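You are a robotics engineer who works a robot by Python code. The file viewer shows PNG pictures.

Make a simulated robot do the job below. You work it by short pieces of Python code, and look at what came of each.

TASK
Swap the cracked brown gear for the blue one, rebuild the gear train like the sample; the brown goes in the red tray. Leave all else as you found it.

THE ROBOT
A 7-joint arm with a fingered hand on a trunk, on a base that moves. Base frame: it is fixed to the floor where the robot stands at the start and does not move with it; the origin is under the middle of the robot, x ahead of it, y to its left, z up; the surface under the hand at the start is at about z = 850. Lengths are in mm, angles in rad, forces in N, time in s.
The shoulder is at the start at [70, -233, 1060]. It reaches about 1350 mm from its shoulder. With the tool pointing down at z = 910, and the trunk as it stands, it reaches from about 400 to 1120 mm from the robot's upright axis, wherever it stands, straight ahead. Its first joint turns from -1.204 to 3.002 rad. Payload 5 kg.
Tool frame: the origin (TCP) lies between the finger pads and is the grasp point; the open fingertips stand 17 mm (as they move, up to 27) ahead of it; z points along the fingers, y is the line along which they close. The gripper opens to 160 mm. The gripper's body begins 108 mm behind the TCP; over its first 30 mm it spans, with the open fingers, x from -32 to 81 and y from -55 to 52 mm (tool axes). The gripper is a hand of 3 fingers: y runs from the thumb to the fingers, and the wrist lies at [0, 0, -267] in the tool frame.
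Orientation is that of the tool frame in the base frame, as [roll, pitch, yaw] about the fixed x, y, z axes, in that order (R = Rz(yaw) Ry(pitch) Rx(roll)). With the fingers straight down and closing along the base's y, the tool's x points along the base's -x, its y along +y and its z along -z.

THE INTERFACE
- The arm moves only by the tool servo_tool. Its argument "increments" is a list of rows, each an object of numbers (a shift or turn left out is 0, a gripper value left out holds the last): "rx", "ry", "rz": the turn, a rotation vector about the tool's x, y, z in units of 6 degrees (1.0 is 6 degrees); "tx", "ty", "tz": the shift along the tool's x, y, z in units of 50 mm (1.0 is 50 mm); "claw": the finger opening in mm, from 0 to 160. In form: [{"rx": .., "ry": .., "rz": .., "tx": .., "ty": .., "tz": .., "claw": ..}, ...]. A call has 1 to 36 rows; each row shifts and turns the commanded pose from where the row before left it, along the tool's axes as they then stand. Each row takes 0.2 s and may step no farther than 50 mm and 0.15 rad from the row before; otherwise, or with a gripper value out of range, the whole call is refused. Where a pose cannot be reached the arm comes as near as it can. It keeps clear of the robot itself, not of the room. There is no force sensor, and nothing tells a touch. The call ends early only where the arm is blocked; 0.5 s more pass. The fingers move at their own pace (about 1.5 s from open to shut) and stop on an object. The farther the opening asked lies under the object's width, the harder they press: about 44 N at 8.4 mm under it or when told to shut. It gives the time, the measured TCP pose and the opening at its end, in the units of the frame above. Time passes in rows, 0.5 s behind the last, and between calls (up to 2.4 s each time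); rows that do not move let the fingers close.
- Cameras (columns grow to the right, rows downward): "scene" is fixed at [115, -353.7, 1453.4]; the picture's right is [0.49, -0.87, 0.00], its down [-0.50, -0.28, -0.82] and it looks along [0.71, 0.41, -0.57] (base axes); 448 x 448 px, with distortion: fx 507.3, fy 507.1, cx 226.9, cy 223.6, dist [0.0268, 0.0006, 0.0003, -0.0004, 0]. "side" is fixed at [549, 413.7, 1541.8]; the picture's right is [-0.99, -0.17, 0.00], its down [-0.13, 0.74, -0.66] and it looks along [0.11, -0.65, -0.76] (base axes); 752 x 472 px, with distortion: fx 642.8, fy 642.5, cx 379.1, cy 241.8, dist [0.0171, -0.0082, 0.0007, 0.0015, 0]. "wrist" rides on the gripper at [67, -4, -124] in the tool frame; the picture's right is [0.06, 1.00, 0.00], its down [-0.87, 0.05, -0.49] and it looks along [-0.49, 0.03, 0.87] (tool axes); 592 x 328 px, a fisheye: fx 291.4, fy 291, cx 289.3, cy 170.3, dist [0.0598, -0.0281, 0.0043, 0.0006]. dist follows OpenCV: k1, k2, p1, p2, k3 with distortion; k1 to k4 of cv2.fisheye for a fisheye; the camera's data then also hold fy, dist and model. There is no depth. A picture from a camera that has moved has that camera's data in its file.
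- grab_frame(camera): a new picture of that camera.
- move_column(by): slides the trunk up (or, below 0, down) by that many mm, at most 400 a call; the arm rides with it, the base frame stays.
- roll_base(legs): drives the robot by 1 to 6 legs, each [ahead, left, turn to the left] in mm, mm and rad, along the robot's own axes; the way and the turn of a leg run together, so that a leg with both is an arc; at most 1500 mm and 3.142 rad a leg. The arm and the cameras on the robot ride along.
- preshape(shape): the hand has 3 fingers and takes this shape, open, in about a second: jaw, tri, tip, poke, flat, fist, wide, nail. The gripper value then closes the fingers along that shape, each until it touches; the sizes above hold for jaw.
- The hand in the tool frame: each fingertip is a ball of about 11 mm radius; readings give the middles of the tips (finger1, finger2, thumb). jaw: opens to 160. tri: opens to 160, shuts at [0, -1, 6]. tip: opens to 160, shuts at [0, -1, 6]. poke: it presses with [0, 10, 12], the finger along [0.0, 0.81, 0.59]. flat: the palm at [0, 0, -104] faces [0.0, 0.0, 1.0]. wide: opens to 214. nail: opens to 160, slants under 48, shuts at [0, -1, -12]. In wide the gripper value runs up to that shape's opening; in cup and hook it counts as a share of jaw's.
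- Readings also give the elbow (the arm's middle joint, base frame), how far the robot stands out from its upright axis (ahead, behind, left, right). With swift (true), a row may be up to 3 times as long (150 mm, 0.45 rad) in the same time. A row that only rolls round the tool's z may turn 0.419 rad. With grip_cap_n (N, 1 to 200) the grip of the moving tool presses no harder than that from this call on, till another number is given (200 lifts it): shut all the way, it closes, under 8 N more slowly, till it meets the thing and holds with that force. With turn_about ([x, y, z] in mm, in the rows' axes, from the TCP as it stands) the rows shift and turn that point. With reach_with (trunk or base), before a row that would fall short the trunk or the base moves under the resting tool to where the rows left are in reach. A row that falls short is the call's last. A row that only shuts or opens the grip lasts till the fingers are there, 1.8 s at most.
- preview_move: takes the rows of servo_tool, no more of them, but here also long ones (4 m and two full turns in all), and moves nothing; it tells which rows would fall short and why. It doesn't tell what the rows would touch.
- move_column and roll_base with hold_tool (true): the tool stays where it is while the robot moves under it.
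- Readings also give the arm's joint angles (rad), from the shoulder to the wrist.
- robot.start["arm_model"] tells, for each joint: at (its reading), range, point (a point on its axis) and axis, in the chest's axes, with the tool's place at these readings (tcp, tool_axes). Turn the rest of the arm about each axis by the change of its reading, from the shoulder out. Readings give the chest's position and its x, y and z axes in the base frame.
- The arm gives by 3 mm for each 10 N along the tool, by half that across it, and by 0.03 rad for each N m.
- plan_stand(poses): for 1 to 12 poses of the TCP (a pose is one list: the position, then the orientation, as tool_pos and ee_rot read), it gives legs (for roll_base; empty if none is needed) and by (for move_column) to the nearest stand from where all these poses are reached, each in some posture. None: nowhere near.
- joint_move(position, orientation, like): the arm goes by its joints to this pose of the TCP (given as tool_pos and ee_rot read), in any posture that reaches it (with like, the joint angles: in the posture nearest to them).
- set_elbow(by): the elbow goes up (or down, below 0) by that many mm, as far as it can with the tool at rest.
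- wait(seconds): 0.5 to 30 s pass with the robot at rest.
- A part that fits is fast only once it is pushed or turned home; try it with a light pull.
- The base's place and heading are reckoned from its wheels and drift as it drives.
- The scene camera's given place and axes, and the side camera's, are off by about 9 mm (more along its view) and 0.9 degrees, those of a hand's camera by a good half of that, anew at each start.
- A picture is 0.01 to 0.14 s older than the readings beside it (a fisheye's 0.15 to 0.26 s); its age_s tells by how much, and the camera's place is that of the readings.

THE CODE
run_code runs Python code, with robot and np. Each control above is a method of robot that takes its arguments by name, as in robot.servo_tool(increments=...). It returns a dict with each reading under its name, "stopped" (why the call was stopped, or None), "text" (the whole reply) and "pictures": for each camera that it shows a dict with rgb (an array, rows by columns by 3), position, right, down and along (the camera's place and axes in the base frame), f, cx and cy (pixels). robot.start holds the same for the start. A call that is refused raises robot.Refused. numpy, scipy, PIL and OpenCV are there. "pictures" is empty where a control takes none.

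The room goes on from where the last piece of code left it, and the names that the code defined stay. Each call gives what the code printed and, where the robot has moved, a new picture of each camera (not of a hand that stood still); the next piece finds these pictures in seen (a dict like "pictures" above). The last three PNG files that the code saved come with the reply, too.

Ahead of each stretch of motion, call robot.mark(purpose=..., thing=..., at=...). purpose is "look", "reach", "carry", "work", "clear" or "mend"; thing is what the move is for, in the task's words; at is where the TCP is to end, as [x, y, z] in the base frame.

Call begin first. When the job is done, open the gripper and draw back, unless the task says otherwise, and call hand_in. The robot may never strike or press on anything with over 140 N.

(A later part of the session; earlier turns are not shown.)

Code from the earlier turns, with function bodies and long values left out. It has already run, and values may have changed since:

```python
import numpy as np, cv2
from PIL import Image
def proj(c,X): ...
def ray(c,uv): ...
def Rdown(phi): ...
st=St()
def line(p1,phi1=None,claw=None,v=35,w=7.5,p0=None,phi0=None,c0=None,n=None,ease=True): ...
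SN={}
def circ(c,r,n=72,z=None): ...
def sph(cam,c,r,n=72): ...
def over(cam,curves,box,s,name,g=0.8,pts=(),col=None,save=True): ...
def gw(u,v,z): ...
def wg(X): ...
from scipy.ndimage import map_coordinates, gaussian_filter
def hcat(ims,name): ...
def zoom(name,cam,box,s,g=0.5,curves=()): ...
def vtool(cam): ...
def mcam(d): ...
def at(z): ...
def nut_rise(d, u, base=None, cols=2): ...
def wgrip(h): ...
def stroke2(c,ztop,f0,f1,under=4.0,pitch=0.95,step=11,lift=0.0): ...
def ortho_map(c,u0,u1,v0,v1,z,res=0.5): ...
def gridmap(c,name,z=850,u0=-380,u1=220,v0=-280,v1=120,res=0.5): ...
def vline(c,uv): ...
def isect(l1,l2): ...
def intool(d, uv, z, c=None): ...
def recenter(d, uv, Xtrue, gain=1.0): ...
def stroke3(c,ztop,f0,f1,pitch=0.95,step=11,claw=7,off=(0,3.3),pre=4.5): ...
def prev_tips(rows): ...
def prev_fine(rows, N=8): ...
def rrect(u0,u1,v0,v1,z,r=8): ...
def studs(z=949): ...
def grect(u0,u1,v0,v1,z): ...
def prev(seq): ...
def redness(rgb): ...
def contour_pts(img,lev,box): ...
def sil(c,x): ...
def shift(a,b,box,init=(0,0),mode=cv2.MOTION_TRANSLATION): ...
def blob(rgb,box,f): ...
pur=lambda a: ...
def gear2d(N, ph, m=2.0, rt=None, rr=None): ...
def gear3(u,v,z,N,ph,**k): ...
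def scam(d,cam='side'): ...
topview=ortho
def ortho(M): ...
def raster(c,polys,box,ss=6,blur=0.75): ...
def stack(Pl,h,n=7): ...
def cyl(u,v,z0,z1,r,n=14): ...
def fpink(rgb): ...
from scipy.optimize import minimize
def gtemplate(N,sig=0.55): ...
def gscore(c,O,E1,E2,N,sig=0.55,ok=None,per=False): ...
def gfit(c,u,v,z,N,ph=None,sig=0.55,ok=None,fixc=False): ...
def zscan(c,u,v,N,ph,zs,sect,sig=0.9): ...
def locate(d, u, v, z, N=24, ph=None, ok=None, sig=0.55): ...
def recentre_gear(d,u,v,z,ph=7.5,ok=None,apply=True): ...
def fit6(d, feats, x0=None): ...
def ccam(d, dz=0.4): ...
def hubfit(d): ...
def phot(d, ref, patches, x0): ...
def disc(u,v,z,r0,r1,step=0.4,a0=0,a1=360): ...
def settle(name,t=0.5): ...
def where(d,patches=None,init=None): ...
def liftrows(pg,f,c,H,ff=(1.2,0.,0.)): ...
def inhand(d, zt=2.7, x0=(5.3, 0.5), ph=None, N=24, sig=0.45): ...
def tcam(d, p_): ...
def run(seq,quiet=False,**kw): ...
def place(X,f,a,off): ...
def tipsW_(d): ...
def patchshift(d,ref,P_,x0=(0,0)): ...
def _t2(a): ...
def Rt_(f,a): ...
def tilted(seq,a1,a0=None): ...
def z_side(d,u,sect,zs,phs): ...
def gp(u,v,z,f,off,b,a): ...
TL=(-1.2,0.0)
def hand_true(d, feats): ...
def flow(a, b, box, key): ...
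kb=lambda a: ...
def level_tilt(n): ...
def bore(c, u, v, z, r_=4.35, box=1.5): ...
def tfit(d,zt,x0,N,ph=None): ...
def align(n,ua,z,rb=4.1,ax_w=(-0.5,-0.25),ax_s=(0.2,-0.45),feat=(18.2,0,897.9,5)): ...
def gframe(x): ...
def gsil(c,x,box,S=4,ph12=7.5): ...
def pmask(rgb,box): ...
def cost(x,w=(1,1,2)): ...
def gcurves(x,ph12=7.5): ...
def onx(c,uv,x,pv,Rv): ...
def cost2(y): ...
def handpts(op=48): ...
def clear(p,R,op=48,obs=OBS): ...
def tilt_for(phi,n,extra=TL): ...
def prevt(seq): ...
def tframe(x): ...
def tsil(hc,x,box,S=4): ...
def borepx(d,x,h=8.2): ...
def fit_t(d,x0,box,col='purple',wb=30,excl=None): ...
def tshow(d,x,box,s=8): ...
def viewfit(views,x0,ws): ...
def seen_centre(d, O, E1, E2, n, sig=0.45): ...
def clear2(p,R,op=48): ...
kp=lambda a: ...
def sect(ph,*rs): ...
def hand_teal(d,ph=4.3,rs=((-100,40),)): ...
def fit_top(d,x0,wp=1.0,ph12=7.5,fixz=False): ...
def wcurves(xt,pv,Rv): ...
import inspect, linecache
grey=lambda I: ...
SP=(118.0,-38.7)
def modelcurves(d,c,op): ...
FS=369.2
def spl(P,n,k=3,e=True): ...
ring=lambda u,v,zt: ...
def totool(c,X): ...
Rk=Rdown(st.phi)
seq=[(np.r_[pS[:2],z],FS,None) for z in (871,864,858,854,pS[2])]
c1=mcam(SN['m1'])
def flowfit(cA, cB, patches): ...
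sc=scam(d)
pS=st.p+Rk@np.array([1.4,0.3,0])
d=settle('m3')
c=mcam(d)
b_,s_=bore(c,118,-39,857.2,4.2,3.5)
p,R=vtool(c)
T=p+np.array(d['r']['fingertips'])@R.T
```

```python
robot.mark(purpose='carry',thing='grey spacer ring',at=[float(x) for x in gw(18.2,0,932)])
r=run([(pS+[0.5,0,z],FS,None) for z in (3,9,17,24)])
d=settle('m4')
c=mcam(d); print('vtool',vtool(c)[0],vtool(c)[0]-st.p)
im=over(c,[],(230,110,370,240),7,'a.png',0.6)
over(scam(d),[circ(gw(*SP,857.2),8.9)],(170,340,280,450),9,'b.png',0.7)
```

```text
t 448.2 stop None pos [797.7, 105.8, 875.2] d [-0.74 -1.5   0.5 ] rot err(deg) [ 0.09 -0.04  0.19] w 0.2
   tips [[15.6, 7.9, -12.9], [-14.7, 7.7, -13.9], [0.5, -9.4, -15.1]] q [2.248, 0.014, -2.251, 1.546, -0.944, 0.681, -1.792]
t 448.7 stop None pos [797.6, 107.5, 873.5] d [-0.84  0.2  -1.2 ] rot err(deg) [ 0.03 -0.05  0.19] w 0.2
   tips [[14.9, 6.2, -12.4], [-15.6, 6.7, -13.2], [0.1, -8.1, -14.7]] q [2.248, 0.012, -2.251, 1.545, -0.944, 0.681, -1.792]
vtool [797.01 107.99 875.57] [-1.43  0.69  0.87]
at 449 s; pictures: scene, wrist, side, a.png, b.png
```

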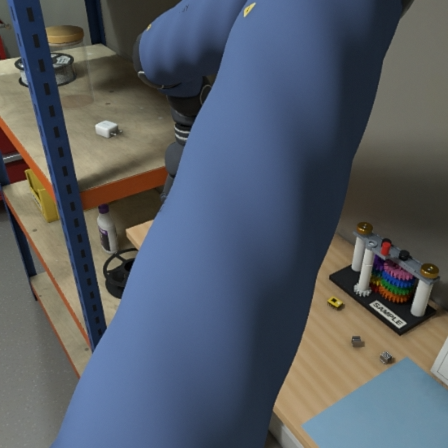

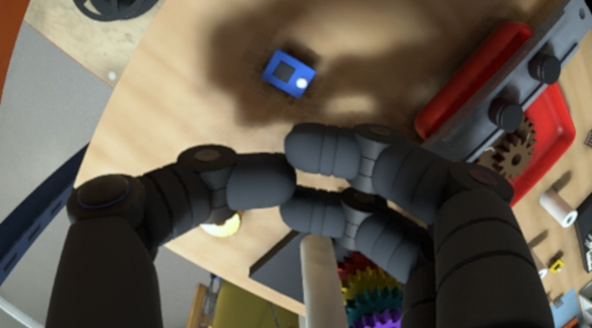

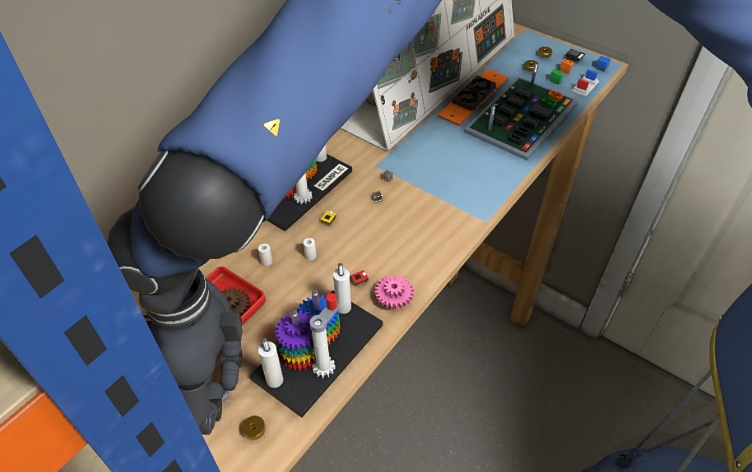

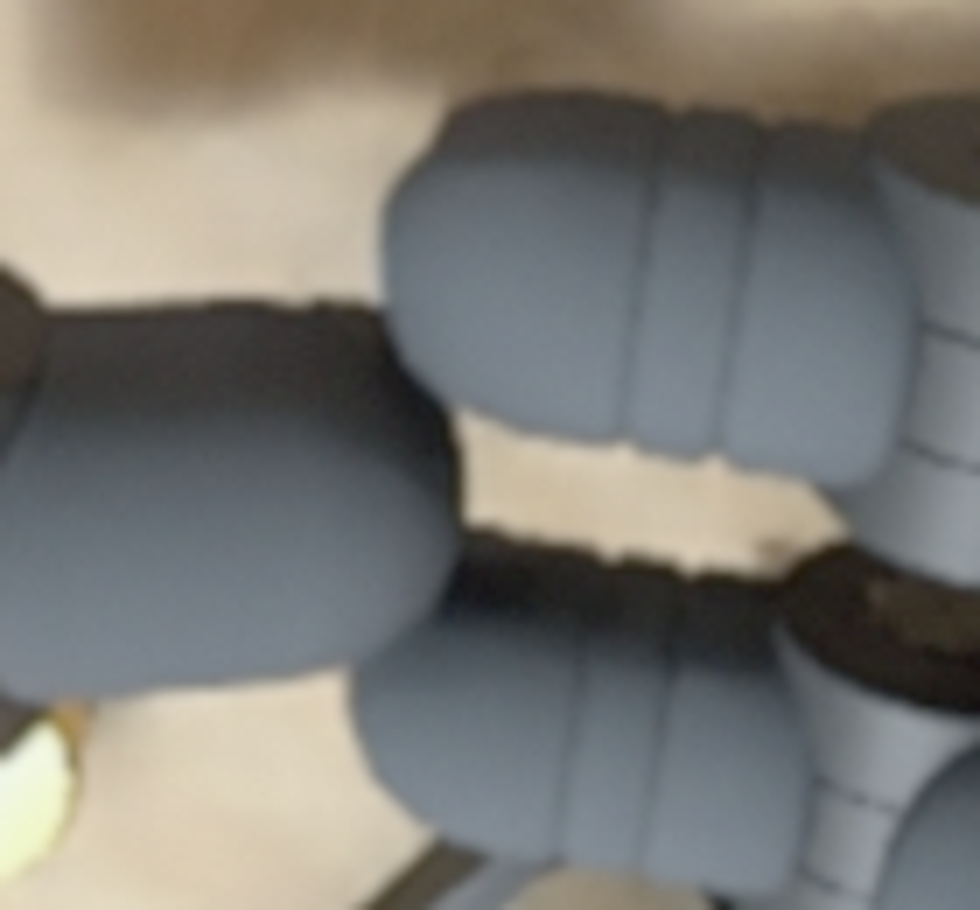

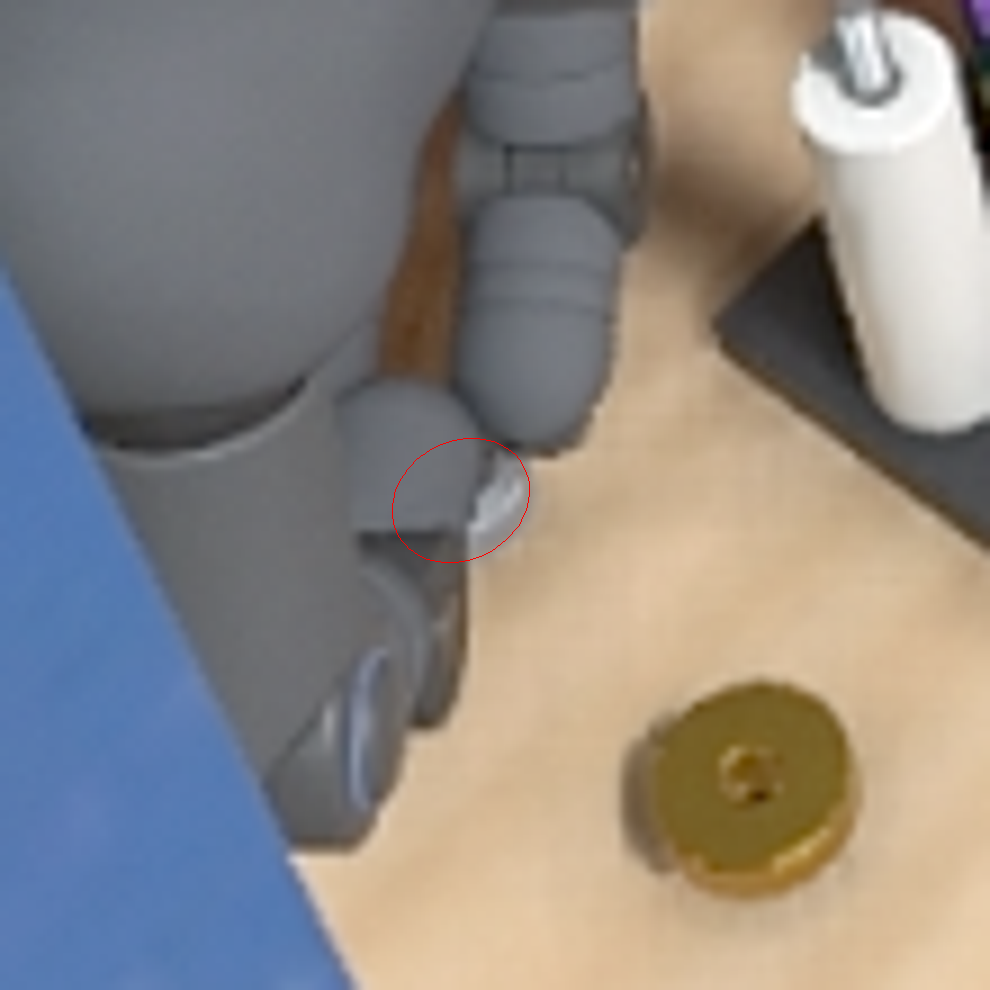

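```python
for xo in (7.6,-7.4):
  for f in list(range(335,400,4)):
    R=Rdown(f); p=gw(*SP,851.4)-R@np.array([xo,0,0])
    o=clear2(p,R,18); o.pop('table'); o.pop('_i')
    k=sorted(o,key=o.get)[:3]
    print(xo,f,round((f+26.8)%360),[(a,float(round(o[a],1))) for a in k])
# where the model stood at the first try
o=clear2(vtool(mcam(SN['m2']))[0],Rt_(FS,TL),15); print({a:float(round(b,1)) for a,b in o.items() if b<10})
hcat([zoom(n,'side',(140,260,270,370),5,0.7) for n in ('m0','m2','m4')],'a.png')
```

```text
7.6 335 2 [('pillarA', -6.7), ('stack1', -0.4), ('studA', -0.1)]
7.6 339 6 [('pillarA', -2.7), ('stack1', 0.7), ('plate', 1.3)]
7.6 343 10 [('bcorner', 0.6), ('pillarA', 0.8), ('plate', 0.8)]
7.6 347 14 [('bcorner', -1.7), ('plate', 0.4), ('bridgeend', 0.7)]
7.6 351 18 [('bcorner', -3.6), ('bridgeend', -0.8), ('plate', 0.2)]
7.6 355 22 [('bcorner', -4.8), ('bridgeend', -1.8), ('plate', -0.1)]
7.6 359 26 [('bcorner', -5.2), ('bridgeend', -2.2), ('plate', -0.4)]
7.6 363 30 [('bcorner', -4.7), ('bridgeend', -2.1), ('plate', -0.5)]
7.6 367 34 [('bcorner', -3.5), ('bridgeend', -1.5), ('plate', -0.3)]
7.6 371 38 [('bcorner', -1.6), ('bridgeend', -0.3), ('plate', 0.0)]
7.6 375 42 [('plate', 0.7), ('bcorner', 0.7), ('bridgeend', 1.3)]
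7.6 379 46 [('bcorner', -0.9), ('bridgeend', -0.3), ('plate', 1.4)]
7.6 383 50 [('bcorner', -3.9), ('bridgeend', -2.5), ('plate', 2.5)]
7.6 387 54 [('bcorner', -6.6), ('bridgeend', -4.6), ('nutA', 1.7)]
7.6 391 58 [('bcorner', -8.6), ('bridgeend', -6.0), ('nutA', 0.1)]
7.6 395 62 [('bcorner', -9.6), ('bridgeend', -6.8), ('nutA', -1.1)]
7.6 399 66 [('bcorner', -9.2), ('bridgeend', -6.8), ('nutA', -1.9)]
-7.4 335 2 [('bcorner', -8.0), ('bridgeend', -5.6), ('driver', 1.8)]
-7.4 339 6 [('bcorner', -9.3), ('bridgeend', -6.5), ('plate', 2.0)]
-7.4 343 10 [('bcorner', -9.4), ('bridgeend', -6.8), ('plate', 2.6)]
-7.4 347 14 [('bcorner', -8.3), ('bridgeend', -6.2), ('plate', 3.5)]
-7.4 351 18 [('bcorner', -6.1), ('bridgeend', -5.0), ('plate', 4.6)]
-7.4 355 22 [('bcorner', -3.3), ('bridgeend', -3.1), ('tray', 4.8)]
-7.4 359 26 [('bridgeend', -0.9), ('bcorner', -0.3), ('tray', 4.4)]
-7.4 363 30 [('bcorner', 0.3), ('bridgeend', 1.6), ('tray', 4.7)]
-7.4 367 34 [('bcorner', -2.0), ('bridgeend', 0.0), ('tray', 5.6)]
-7.4 371 38 [('bcorner', -3.8), ('bridgeend', -1.2), ('driver', 6.0)]
-7.4 375 42 [('bcorner', -4.9), ('bridgeend', -2.0), ('driver', 3.9)]
-7.4 379 46 [('bcorner', -5.2), ('bridgeend', -2.2), ('driver', 1.9)]
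-7.4 383 50 [('bcorner', -4.6), ('bridgeend', -2.0), ('driver', -0.2)]
-7.4 387 54 [('bcorner', -3.3), ('driver', -2.2), ('bridgeend', -1.1)]
-7.4 391 58 [('driver', -4.1), ('bcorner', -1.4), ('bridgeend', 0.2)]
-7.4 395 62 [('driver', -5.9), ('bcorner', 1.0), ('bridgeend', 2.0)]
-7.4 399 66 [('driver', -7.5), ('bcorner', 3.6), ('bridgeend', 4.1)]
{'table': 0.8, 'driver': 9.5, 'bridgeend': 7.2, 'bcorner': 6.3, 'plate': 5.9}
at 449 s; pictures: a.png
```

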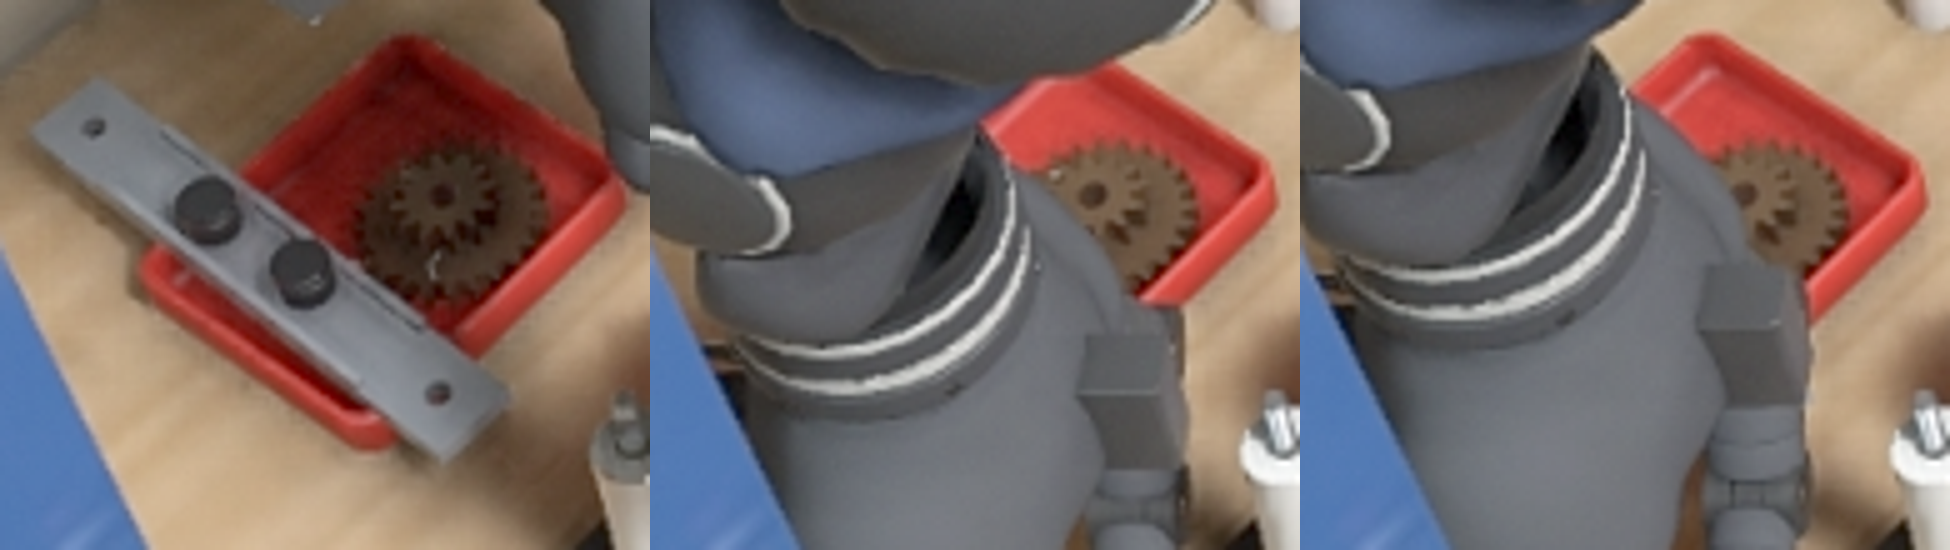

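```python
def ontoolz(c,uv,z):
    p,R=vtool(c); dd=ray(c,uv)[0]@R; o=(c['position']-p)@R; return o+dd*(z-o[2])/dd[2]
c1=mcam(SN['m1'])
a=over(c1,[],(245,135,285,175),24,'x.png',0.5,save=False); b=over(c1,[],(298,170,338,210),24,'x.png',0.5,save=False)
hcat([a,b],'a.png')
for nm,uv in (('thumb',(240+175/8-.5,105+368/8-.5)),('f2',(240+588/8-.5,105+642/8-.5)),('f1',(240+668/8-.5,105+166/8-.5))):
    print(nm,[np.round(ontoolz(c1,uv,z),1) for z in (1.7,0,-2)])
print(SN['m1']['r']['fingertips'])
hcat([zoom('m1','side',(200,345,260,405),16,0.6),zoom('m4','side',(200,345,260,405),16,0.6)],'b.png')
```

```text
thumb [array([  5.8, -12.4,   1.7]), array([  6.6, -12.3,   0. ]), array([  7.5, -12.1,  -2. ])]
f2 [array([-10.8,  12.7,   1.7]), array([-9.7, 12.5,  0. ]), array([-8.5, 12.2, -2. ])]
f1 [array([19.7, 13.8,  1.7]), array([20.3, 13.5,  0. ]), array([21. , 13.2, -2. ])]
[[14.6, 18.0, -11.1], [-14.1, 17.7, -12.8], [-0.5, -19.5, -13.2]]
at 449 s; pictures: a.png, b.png
```

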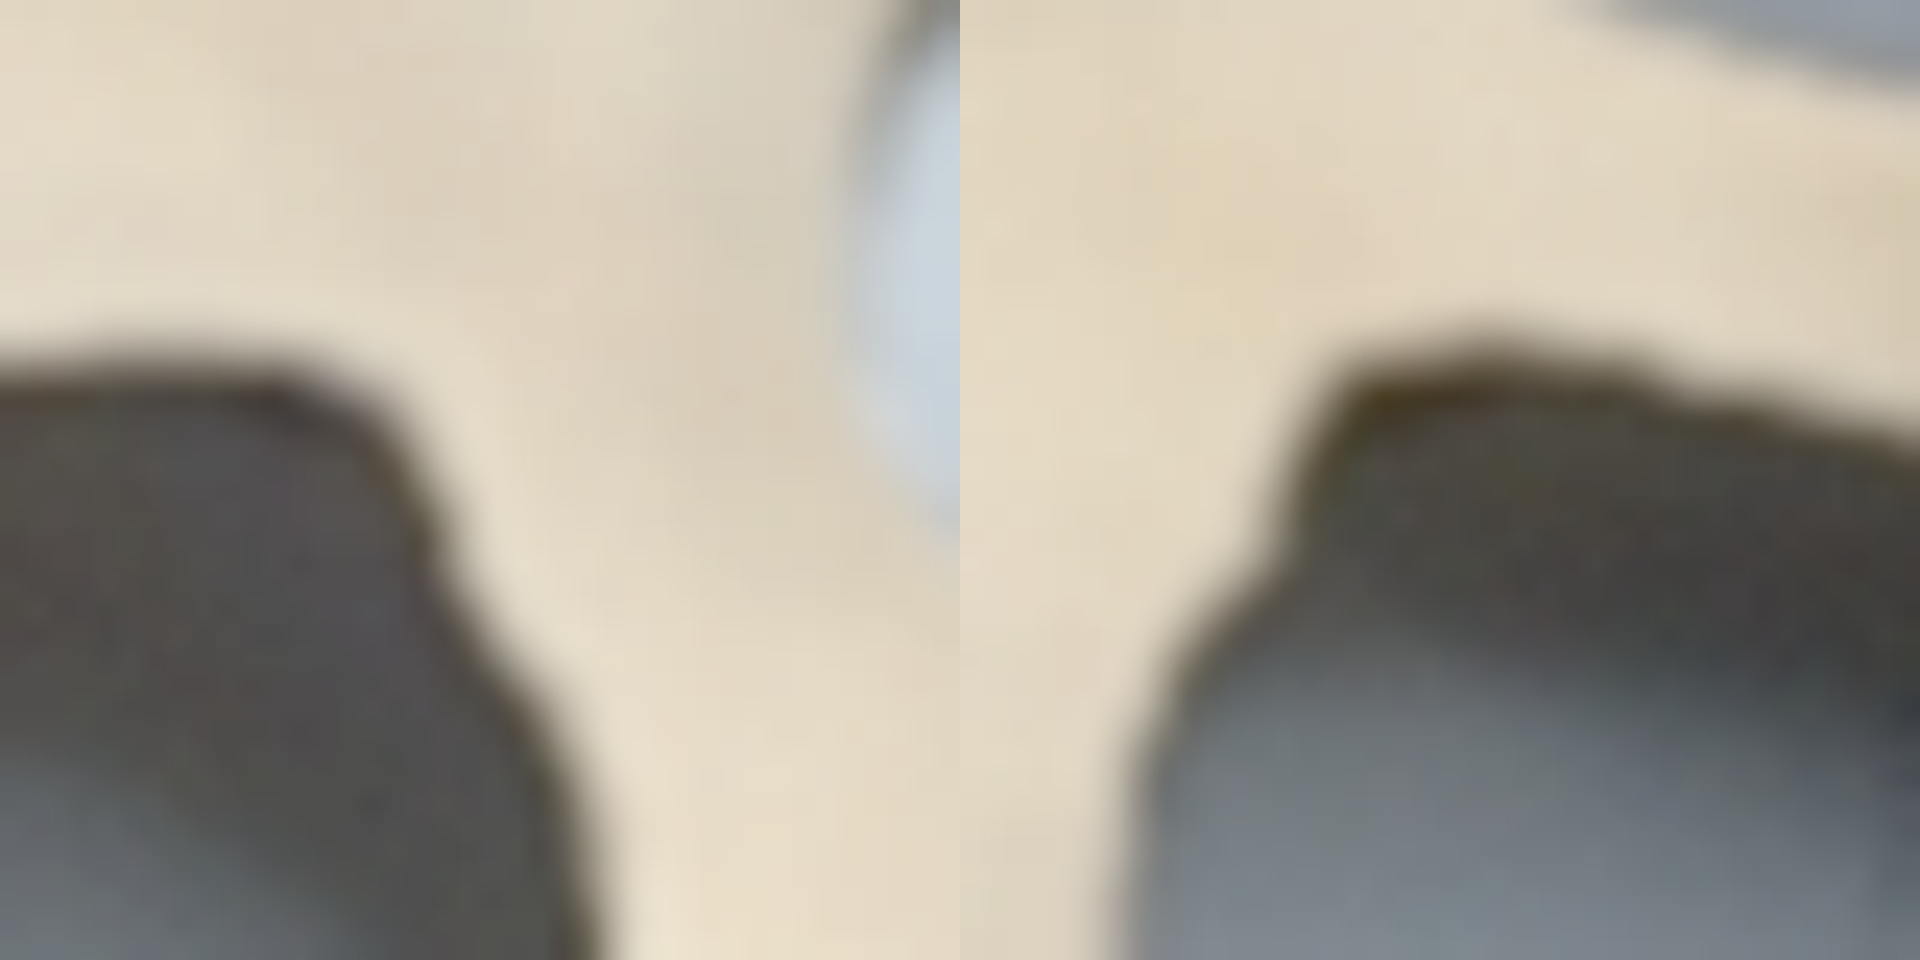

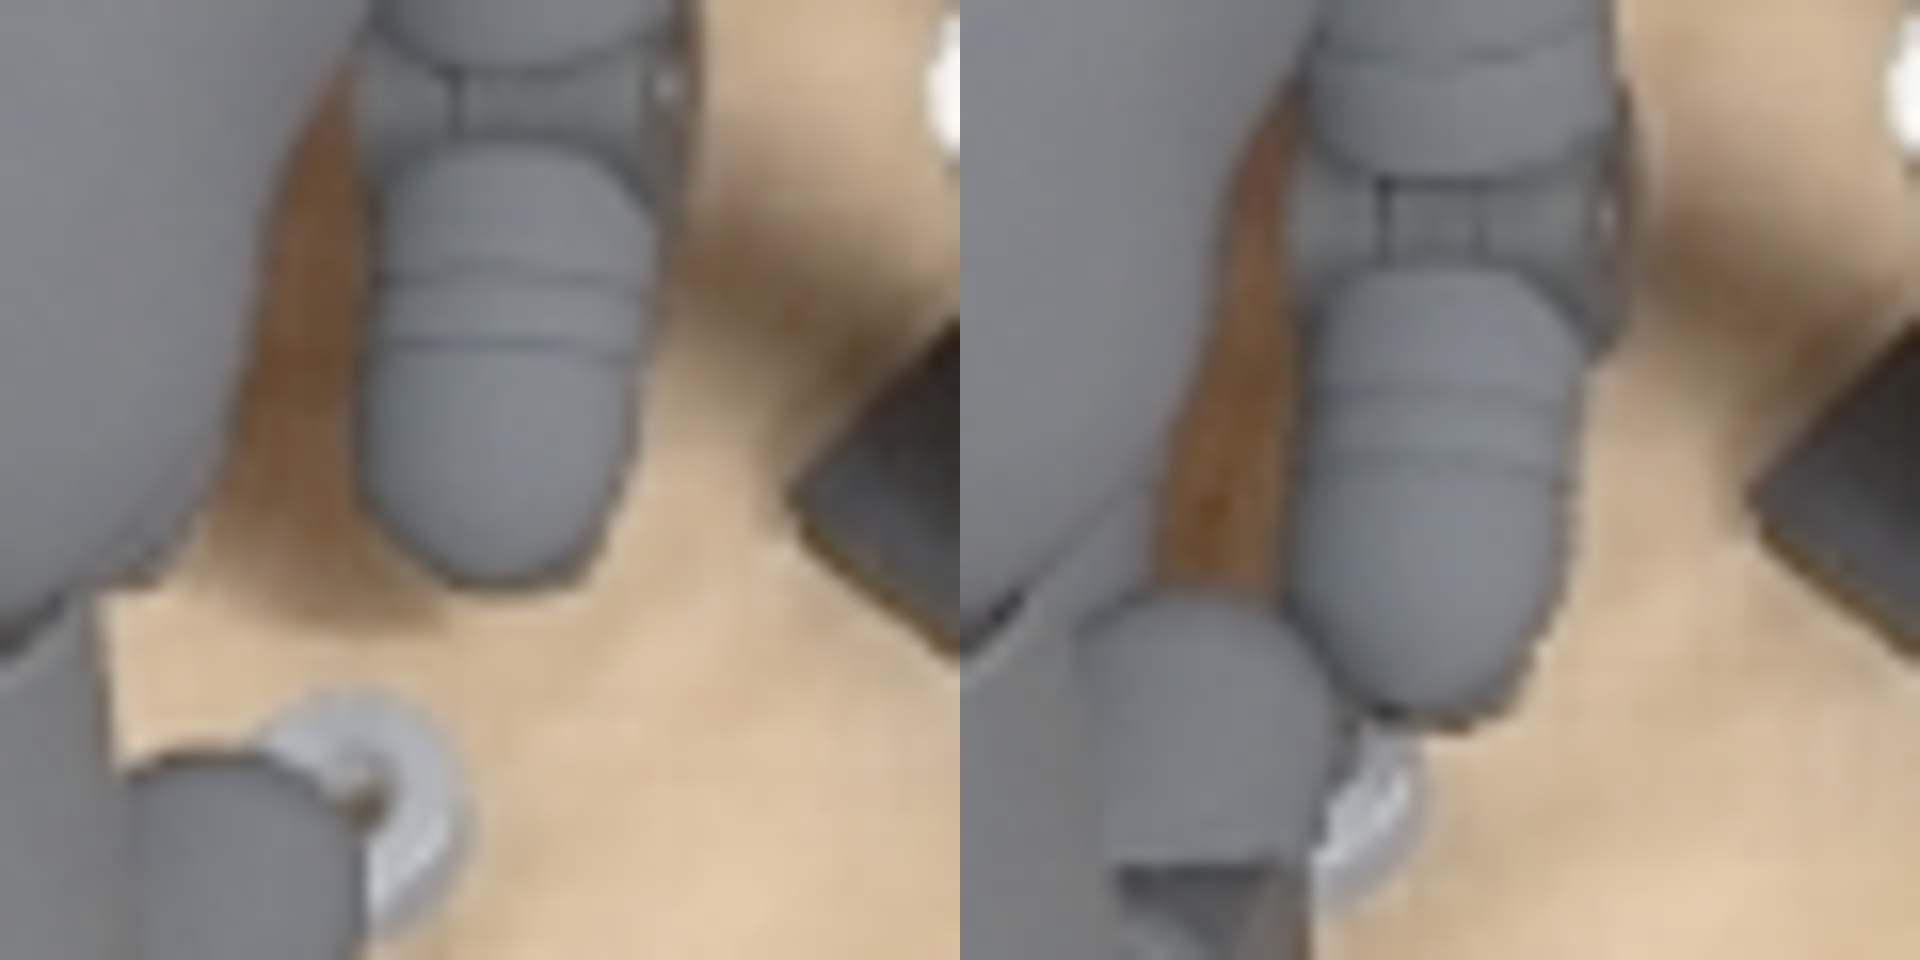

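```python
FS=375.5; OFFS=np.array([8.1,0,0])
bias=np.array([-0.9,1.0,0])
pS=place(gw(118.6,-39.0,852.0),FS,TL,OFFS)-bias
robot.mark(purpose='mend',thing='grey spacer ring',at=[float(x) for x in pS])
seq=line(pS+[0,0,11],FS,n=4); seq=[(a,b,16) for a,b,_ in seq]
r=run(seq,grip_cap_n=200)
d=settle('m5')
c=mcam(d); print('vtool',vtool(c)[0],vtool(c)[0]-st.p)
b_,s_=bore(c,118.6,-39,857.2,4.2,3.5); print('bore',b_,s_,totool(c,gw(*b_,857.2)))
im=over(c,[circ(gw(*b_,857.2),8.9)],(230,100,370,230),7,'a.png',0.6)
over(scam(d),[circ(gw(*SP,857.2),8.9)],(170,340,280,450),9,'b.png',0.7)
```

```text
t 449.8 stop None pos [788.6, 101.1, 863.7] d [-1.64 -1.2   0.7 ] rot err(deg) [-0.13 -0.1   0.08] w 15.1
   tips [[14.9, 18.9, -11.6], [-15.3, 17.8, -11.7], [-0.9, -19.8, -12.8]] q [2.251, 0.019, -2.265, 1.581, -0.915, 0.66, -1.873]
t 450.3 stop None pos [788.2, 100.6, 863.4] d [-2.04 -1.7   0.4 ] rot err(deg) [-0.13 -0.09 -0.04] w 15.2
   tips [[14.9, 18.9, -11.6], [-15.3, 17.8, -11.7], [-0.9, -19.8, -12.8]] q [2.251, 0.021, -2.265, 1.583, -0.915, 0.66, -1.871]
vtool [789.32 102.4  862.77] [-0.92  0.11 -0.23]
bore [116.26 -41.84] 11.7 [[8.87 2.66 5.65]]
at 450 s; pictures: scene, wrist, side, a.png, b.png
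```

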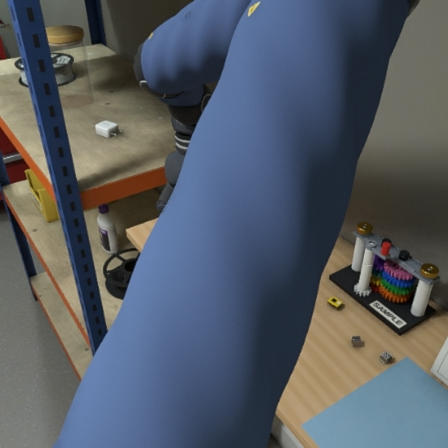

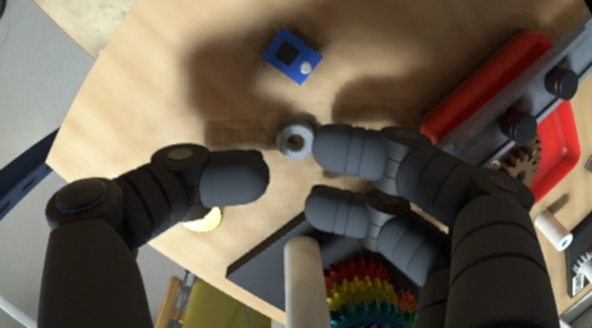

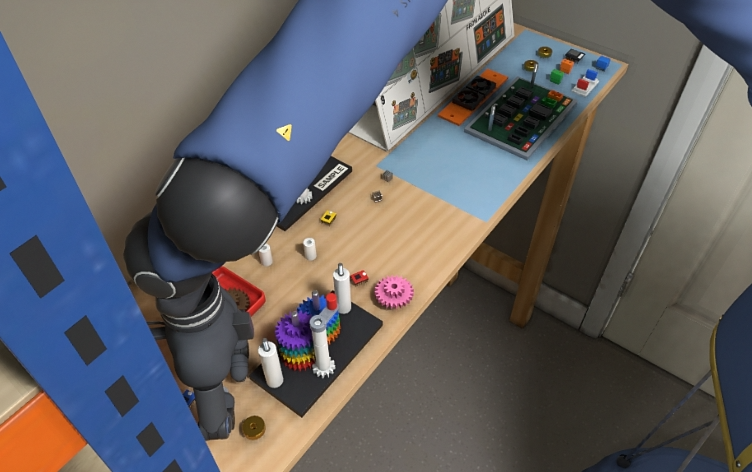

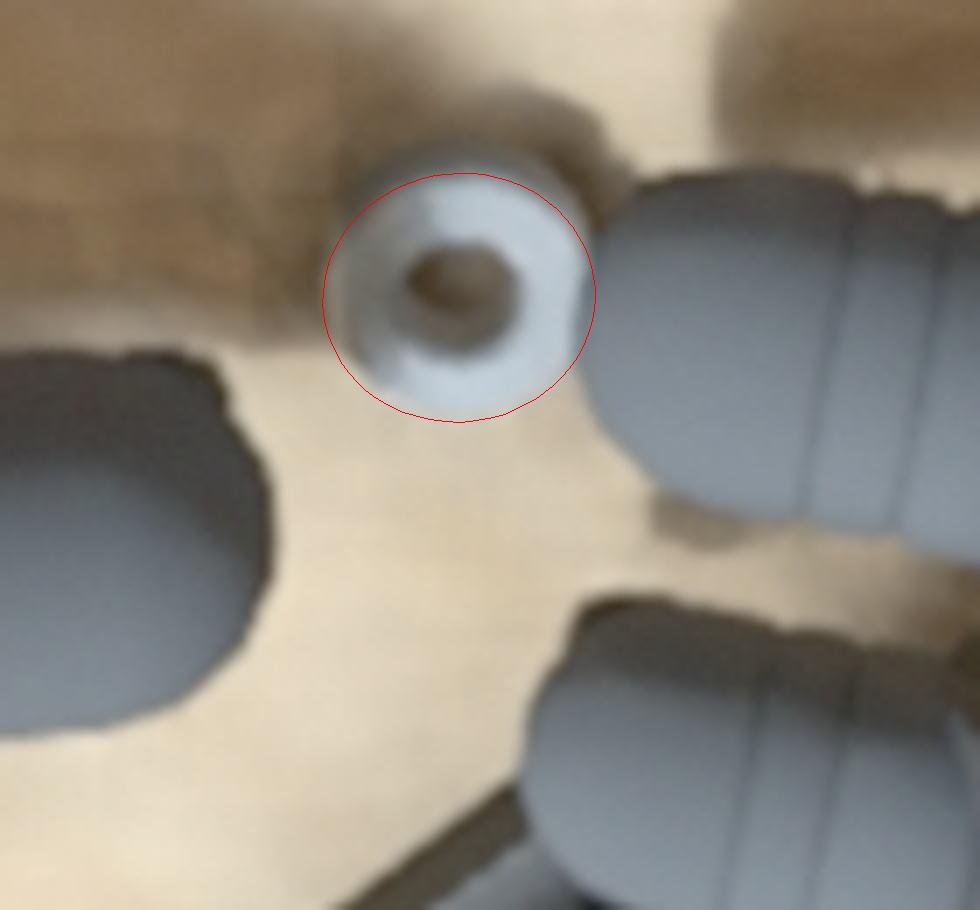

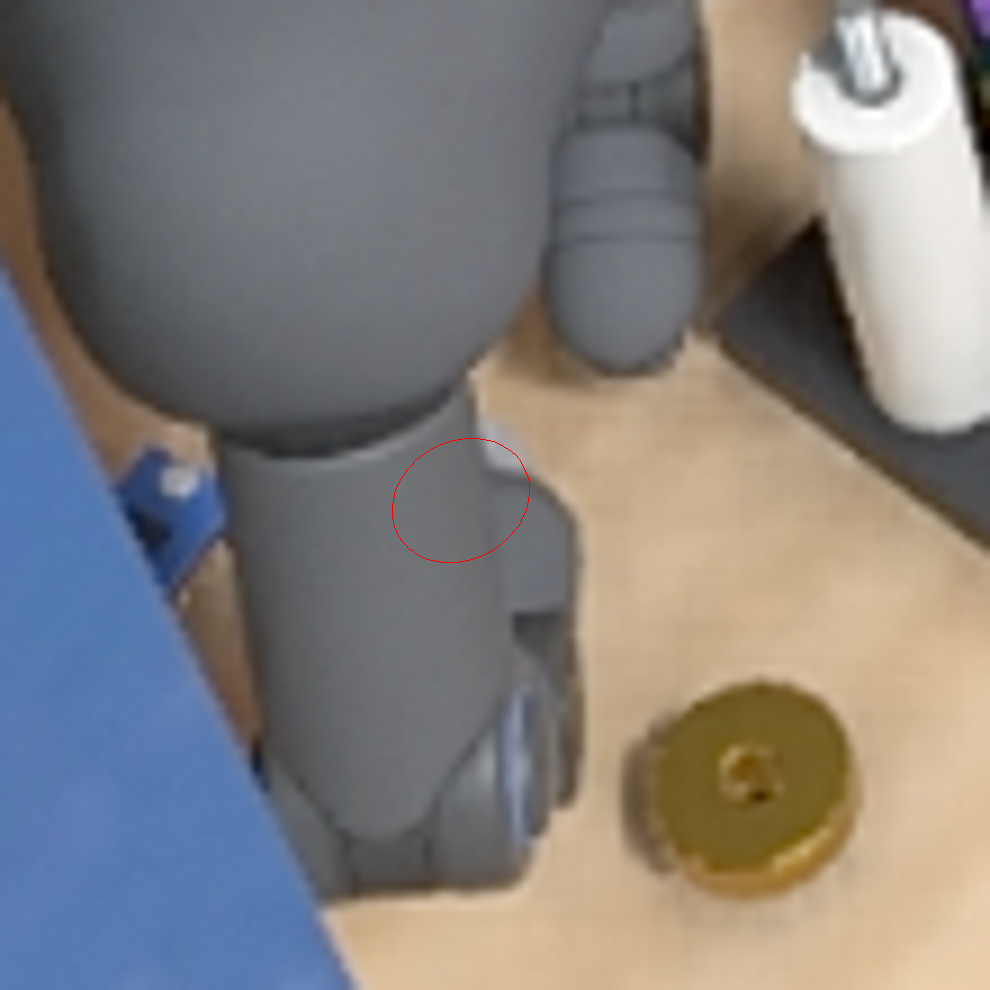

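```python
def boxd(X,r_,cu,cv,hu,hv,z0,z1,ang):
    a=np.radians(ang); du=X[:,0]-cu; dv=X[:,1]-cv; uu=du*np.cos(a)+dv*np.sin(a); vv=-du*np.sin(a)+dv*np.cos(a)
    q=np.stack([np.abs(uu)-hu,np.abs(vv)-hv,np.abs(X[:,2]-(z0+z1)/2)-(z1-z0)/2],1)
    return (np.linalg.norm(np.maximum(q,0),axis=1)+np.minimum(q.max(1),0)-r_).min()
RS=gw(116.6,-41.2,857.2)
for tl in (-1.2,-4):
  for f in (372,375.5,378,381):
    R=Rt_(f,(tl,0)); p=RS-R@np.array([8.1,1.0,-4.8]); S=handpts(15); X=wg(p+S[:,:3]@R.T)
    o=clear2(p,R,15); print(tl,f,round(boxd(X,S[:,3],60.05,-146.6,12,78.3,865.5,870.5,-1.95),1),{a:float(round(b,1)) for a,b in o.items() if b<5 and a not in('bcorner','bridgeend')})
print(bore(c,124.5,20,862.5,2.9,3))
topview(c,70,-120,45,870.5,0.1,0.6,[np.array([gw(74.7,-68.8,870.5),gw(69.4,-225.3,870.5)]),np.array([gw(50.7,-68,870.5),gw(45.4,-224.5,870.5)]),circ(gw(60.7,-128.4,882.2),8.5)]).save('a.png')
```

```text
-1.2 372 1.8 {'table': 1.2, 'plate': 1.6}
-1.2 375.5 3.7 {'table': 1.2, 'plate': 2.0}
-1.2 378 2.3 {'table': 1.2, 'plate': 2.3}
-1.2 381 0.1 {'table': 1.2, 'plate': 2.9}
-4 372 3.2 {'table': 1.1, 'plate': 2.5}
-4 375.5 5.0 {'table': 1.1, 'plate': 2.7}
-4 378 3.6 {'table': 1.1, 'plate': 2.9}
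-4 381 1.6 {'table': 1.1, 'nutA': 4.3, 'plate': 3.4}
(array([123.75,  20.16]), np.float64(6.3))
at 450 s; pictures: a.png
```

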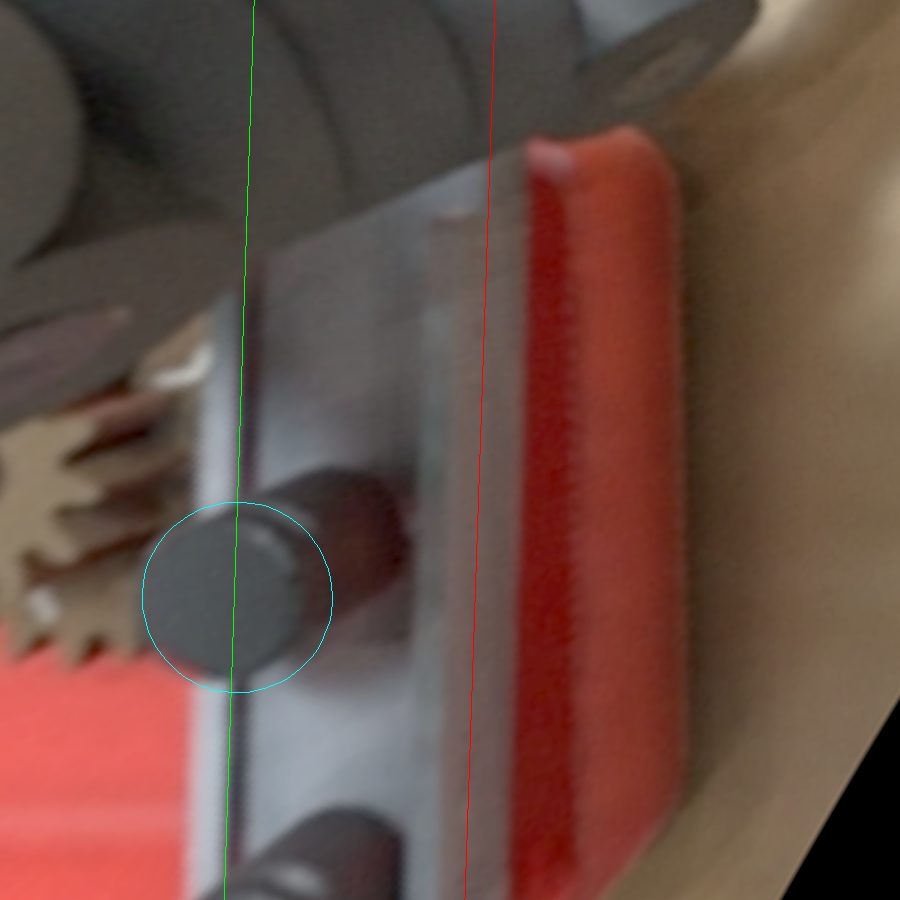

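```python
Rk=Rdown(st.phi)
pS=st.p+Rk@np.array([0.9,1.9,0]); pS[2]=852.0
r=run([(np.r_[pS[:2],z],FS,None) for z in (861,857,854,pS[2])])
d=settle('m6')
c=mcam(d); print('vtool',vtool(c)[0],vtool(c)[0]-st.p)
b_,s_=bore(c,116.6,-41.2,857.2,4.2,2.5); print('bore',b_,s_,totool(c,gw(*b_,857.2)))
im=over(c,[circ(gw(*b_,857.2),8.9)],(230,100,370,230),7,'a.png',0.6)
```

```text
t 451.3 stop None pos [790.2, 98.4, 852.1] d [-1.44 -2.3   0.1 ] rot err(deg) [-0.13 -0.1   0.08] w 15.2
   tips [[14.9, 18.9, -11.6], [-15.3, 17.8, -11.7], [-0.9, -19.8, -12.8]] q [2.239, 0.021, -2.269, 1.583, -0.909, 0.648, -1.871]
t 451.8 stop None pos [790.4, 98.5, 852.1] d [-1.24 -2.2   0.1 ] rot err(deg) [-0.13 -0.09 -0.04] w 15.2
   tips [[14.9, 18.9, -11.6], [-15.3, 17.8, -11.7], [-0.9, -19.8, -12.8]] q [2.239, 0.021, -2.269, 1.583, -0.909, 0.648, -1.871]
vtool [792.45 101.72 852.62] [0.81 1.02 0.62]
bore [117.79 -42.91] 13.3 [[ 7.88  0.98 -4.53]]
at 452 s; pictures: scene, wrist, side, a.png
```

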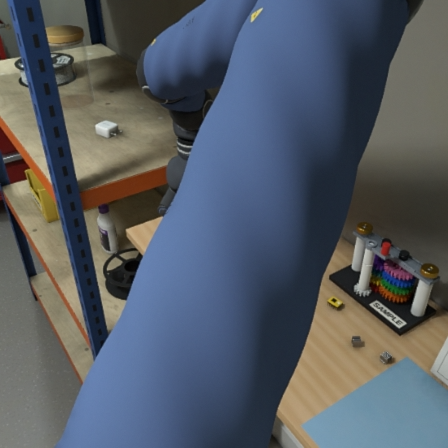

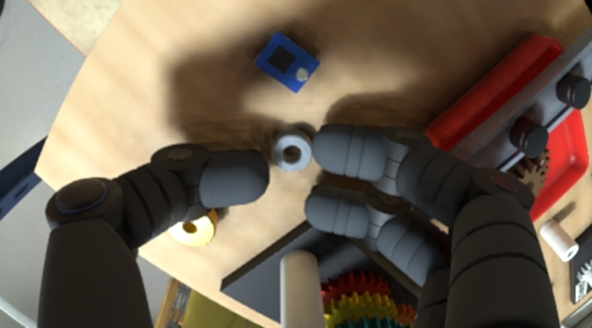

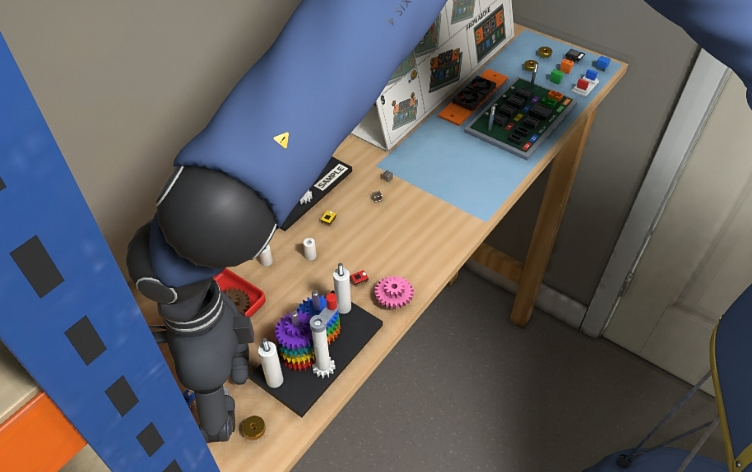

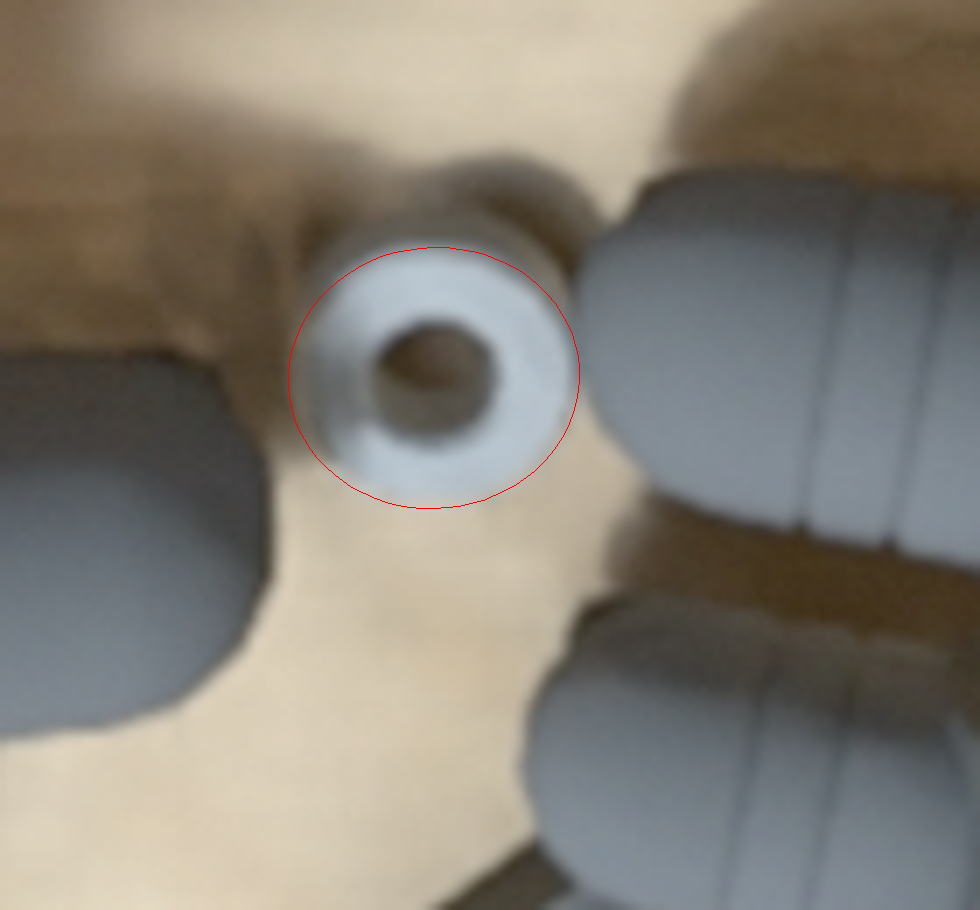

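```python
r=run([(pS,FS,0)],grip_cap_n=5)
d=settle('m7')
c=mcam(d); print('vtool',vtool(c)[0],vtool(c)[0]-st.p)
b_,s_=bore(c,117.5,-42.5,857.2,4.2,3); print('bore',b_,s_,totool(c,gw(*b_,857.2)))
im=over(c,[circ(gw(*b_,857.2),8.9)],(230,100,370,230),7,'a.png',0.6)
```

```text
t 452.7 stop None pos [790.9, 99.4, 850.6] d [-0.74 -1.3  -1.4 ] rot err(deg) [-0.13 -0.09 -0.04] w 5.8
   tips [[15.1, 15.0, -11.0], [-15.2, 9.8, -12.1], [-0.3, -17.1, -13.2]] q [2.238, 0.019, -2.271, 1.581, -0.909, 0.646, -1.871]
t 453.2 stop None pos [790.7, 99.7, 852.2] d [-0.94 -1.    0.2 ] rot err(deg) [-0.13 -0.09 -0.04] w 4.4
   tips [[15.1, 15.0, -11.0], [-15.6, 7.4, -12.6], [0.1, -15.9, -13.0]] q [2.238, 0.019, -2.269, 1.581, -0.909, 0.648, -1.871]
vtool [792.81 101.91 852.39] [1.17 1.22 0.39]
bore [118.1  -41.97] 9.3 [[ 7.    0.22 -4.78]]
at 453 s; pictures: scene, wrist, side, a.png
```

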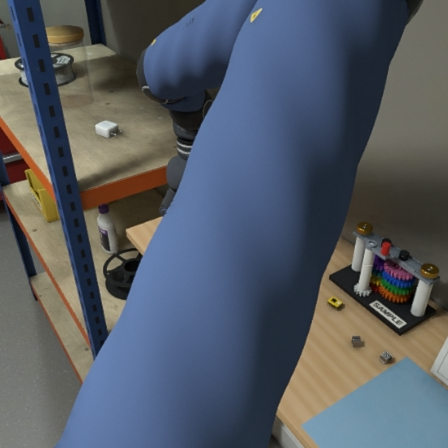

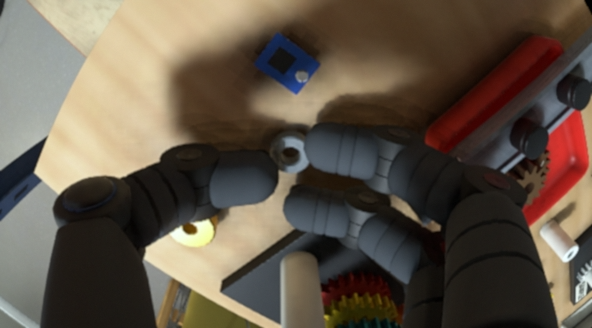

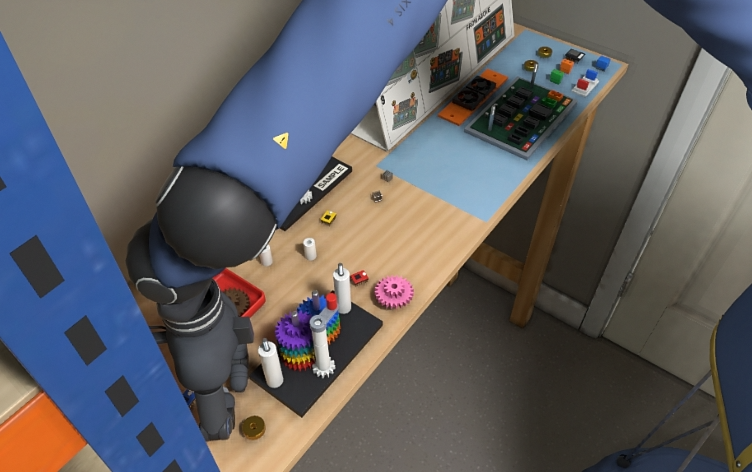

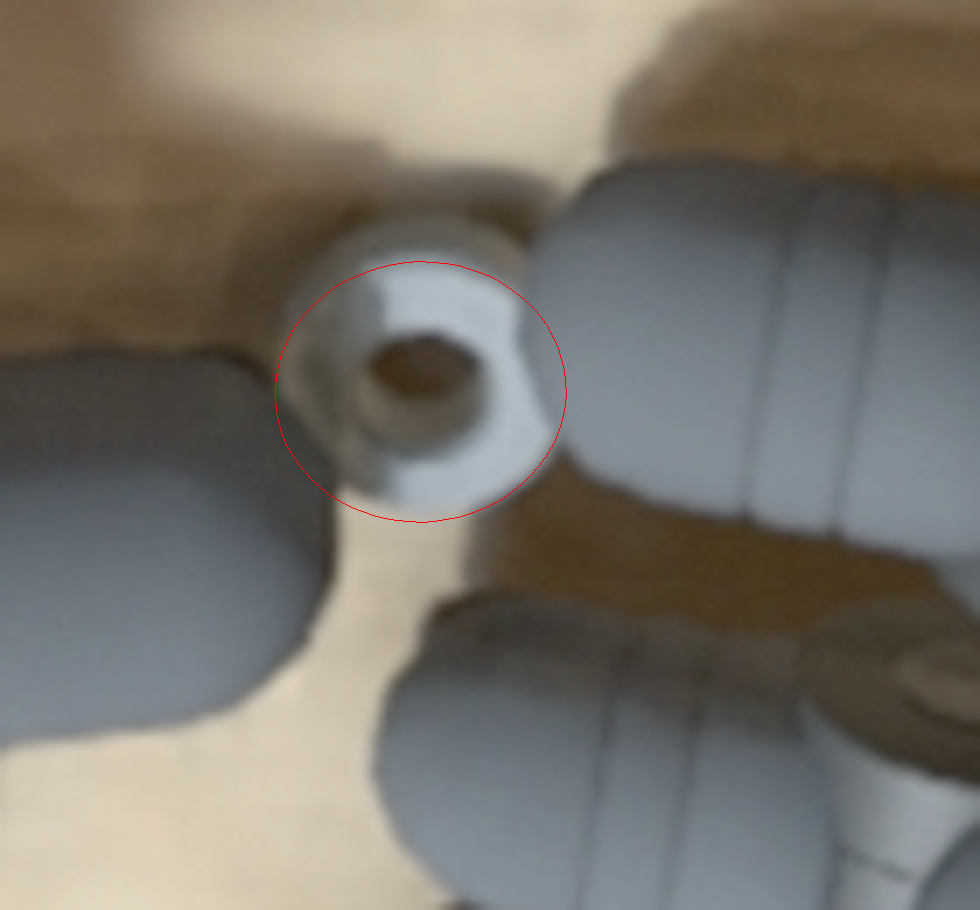

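```python
robot.mark(purpose='carry',thing='grey spacer ring',at=[float(x) for x in gw(18.2,0,932)])
r=run([(pS+[0.3,0.5,z],FS,None) for z in (3,9,17,24)])
d=settle('m8')
c=mcam(d); print('vtool',vtool(c)[0],vtool(c)[0]-st.p)
im=over(c,[],(230,100,370,230),7,'a.png',0.6)
over(scam(d),[circ(gw(117,-41,857.2),8.9)],(170,340,280,450),9,'b.png',0.7)
```

```text
t 454.4 stop None pos [790.0, 99.7, 875.6] d [-1.94 -1.5  -0.4 ] rot err(deg) [-0.13 -0.09 -0.04] w 4.5
   tips [[14.3, 16.5, -11.7], [-15.6, 7.4, -12.6], [0.1, -15.9, -13.0]] q [2.271, 0.016, -2.274, 1.576, -0.906, 0.682, -1.873]
t 454.9 stop None pos [790.0, 99.7, 875.3] d [-1.94 -1.5  -0.7 ] rot err(deg) [-0.13 -0.09 -0.04] w 4.5
   tips [[14.3, 16.5, -11.7], [-15.6, 7.4, -12.6], [0.1, -15.9, -13.0]] q [2.271, 0.016, -2.274, 1.576, -0.906, 0.682, -1.873]
vtool [792.2  101.97 875.31] [ 0.26  0.77 -0.69]
at 455 s; pictures: scene, wrist, side, a.png, b.png
```

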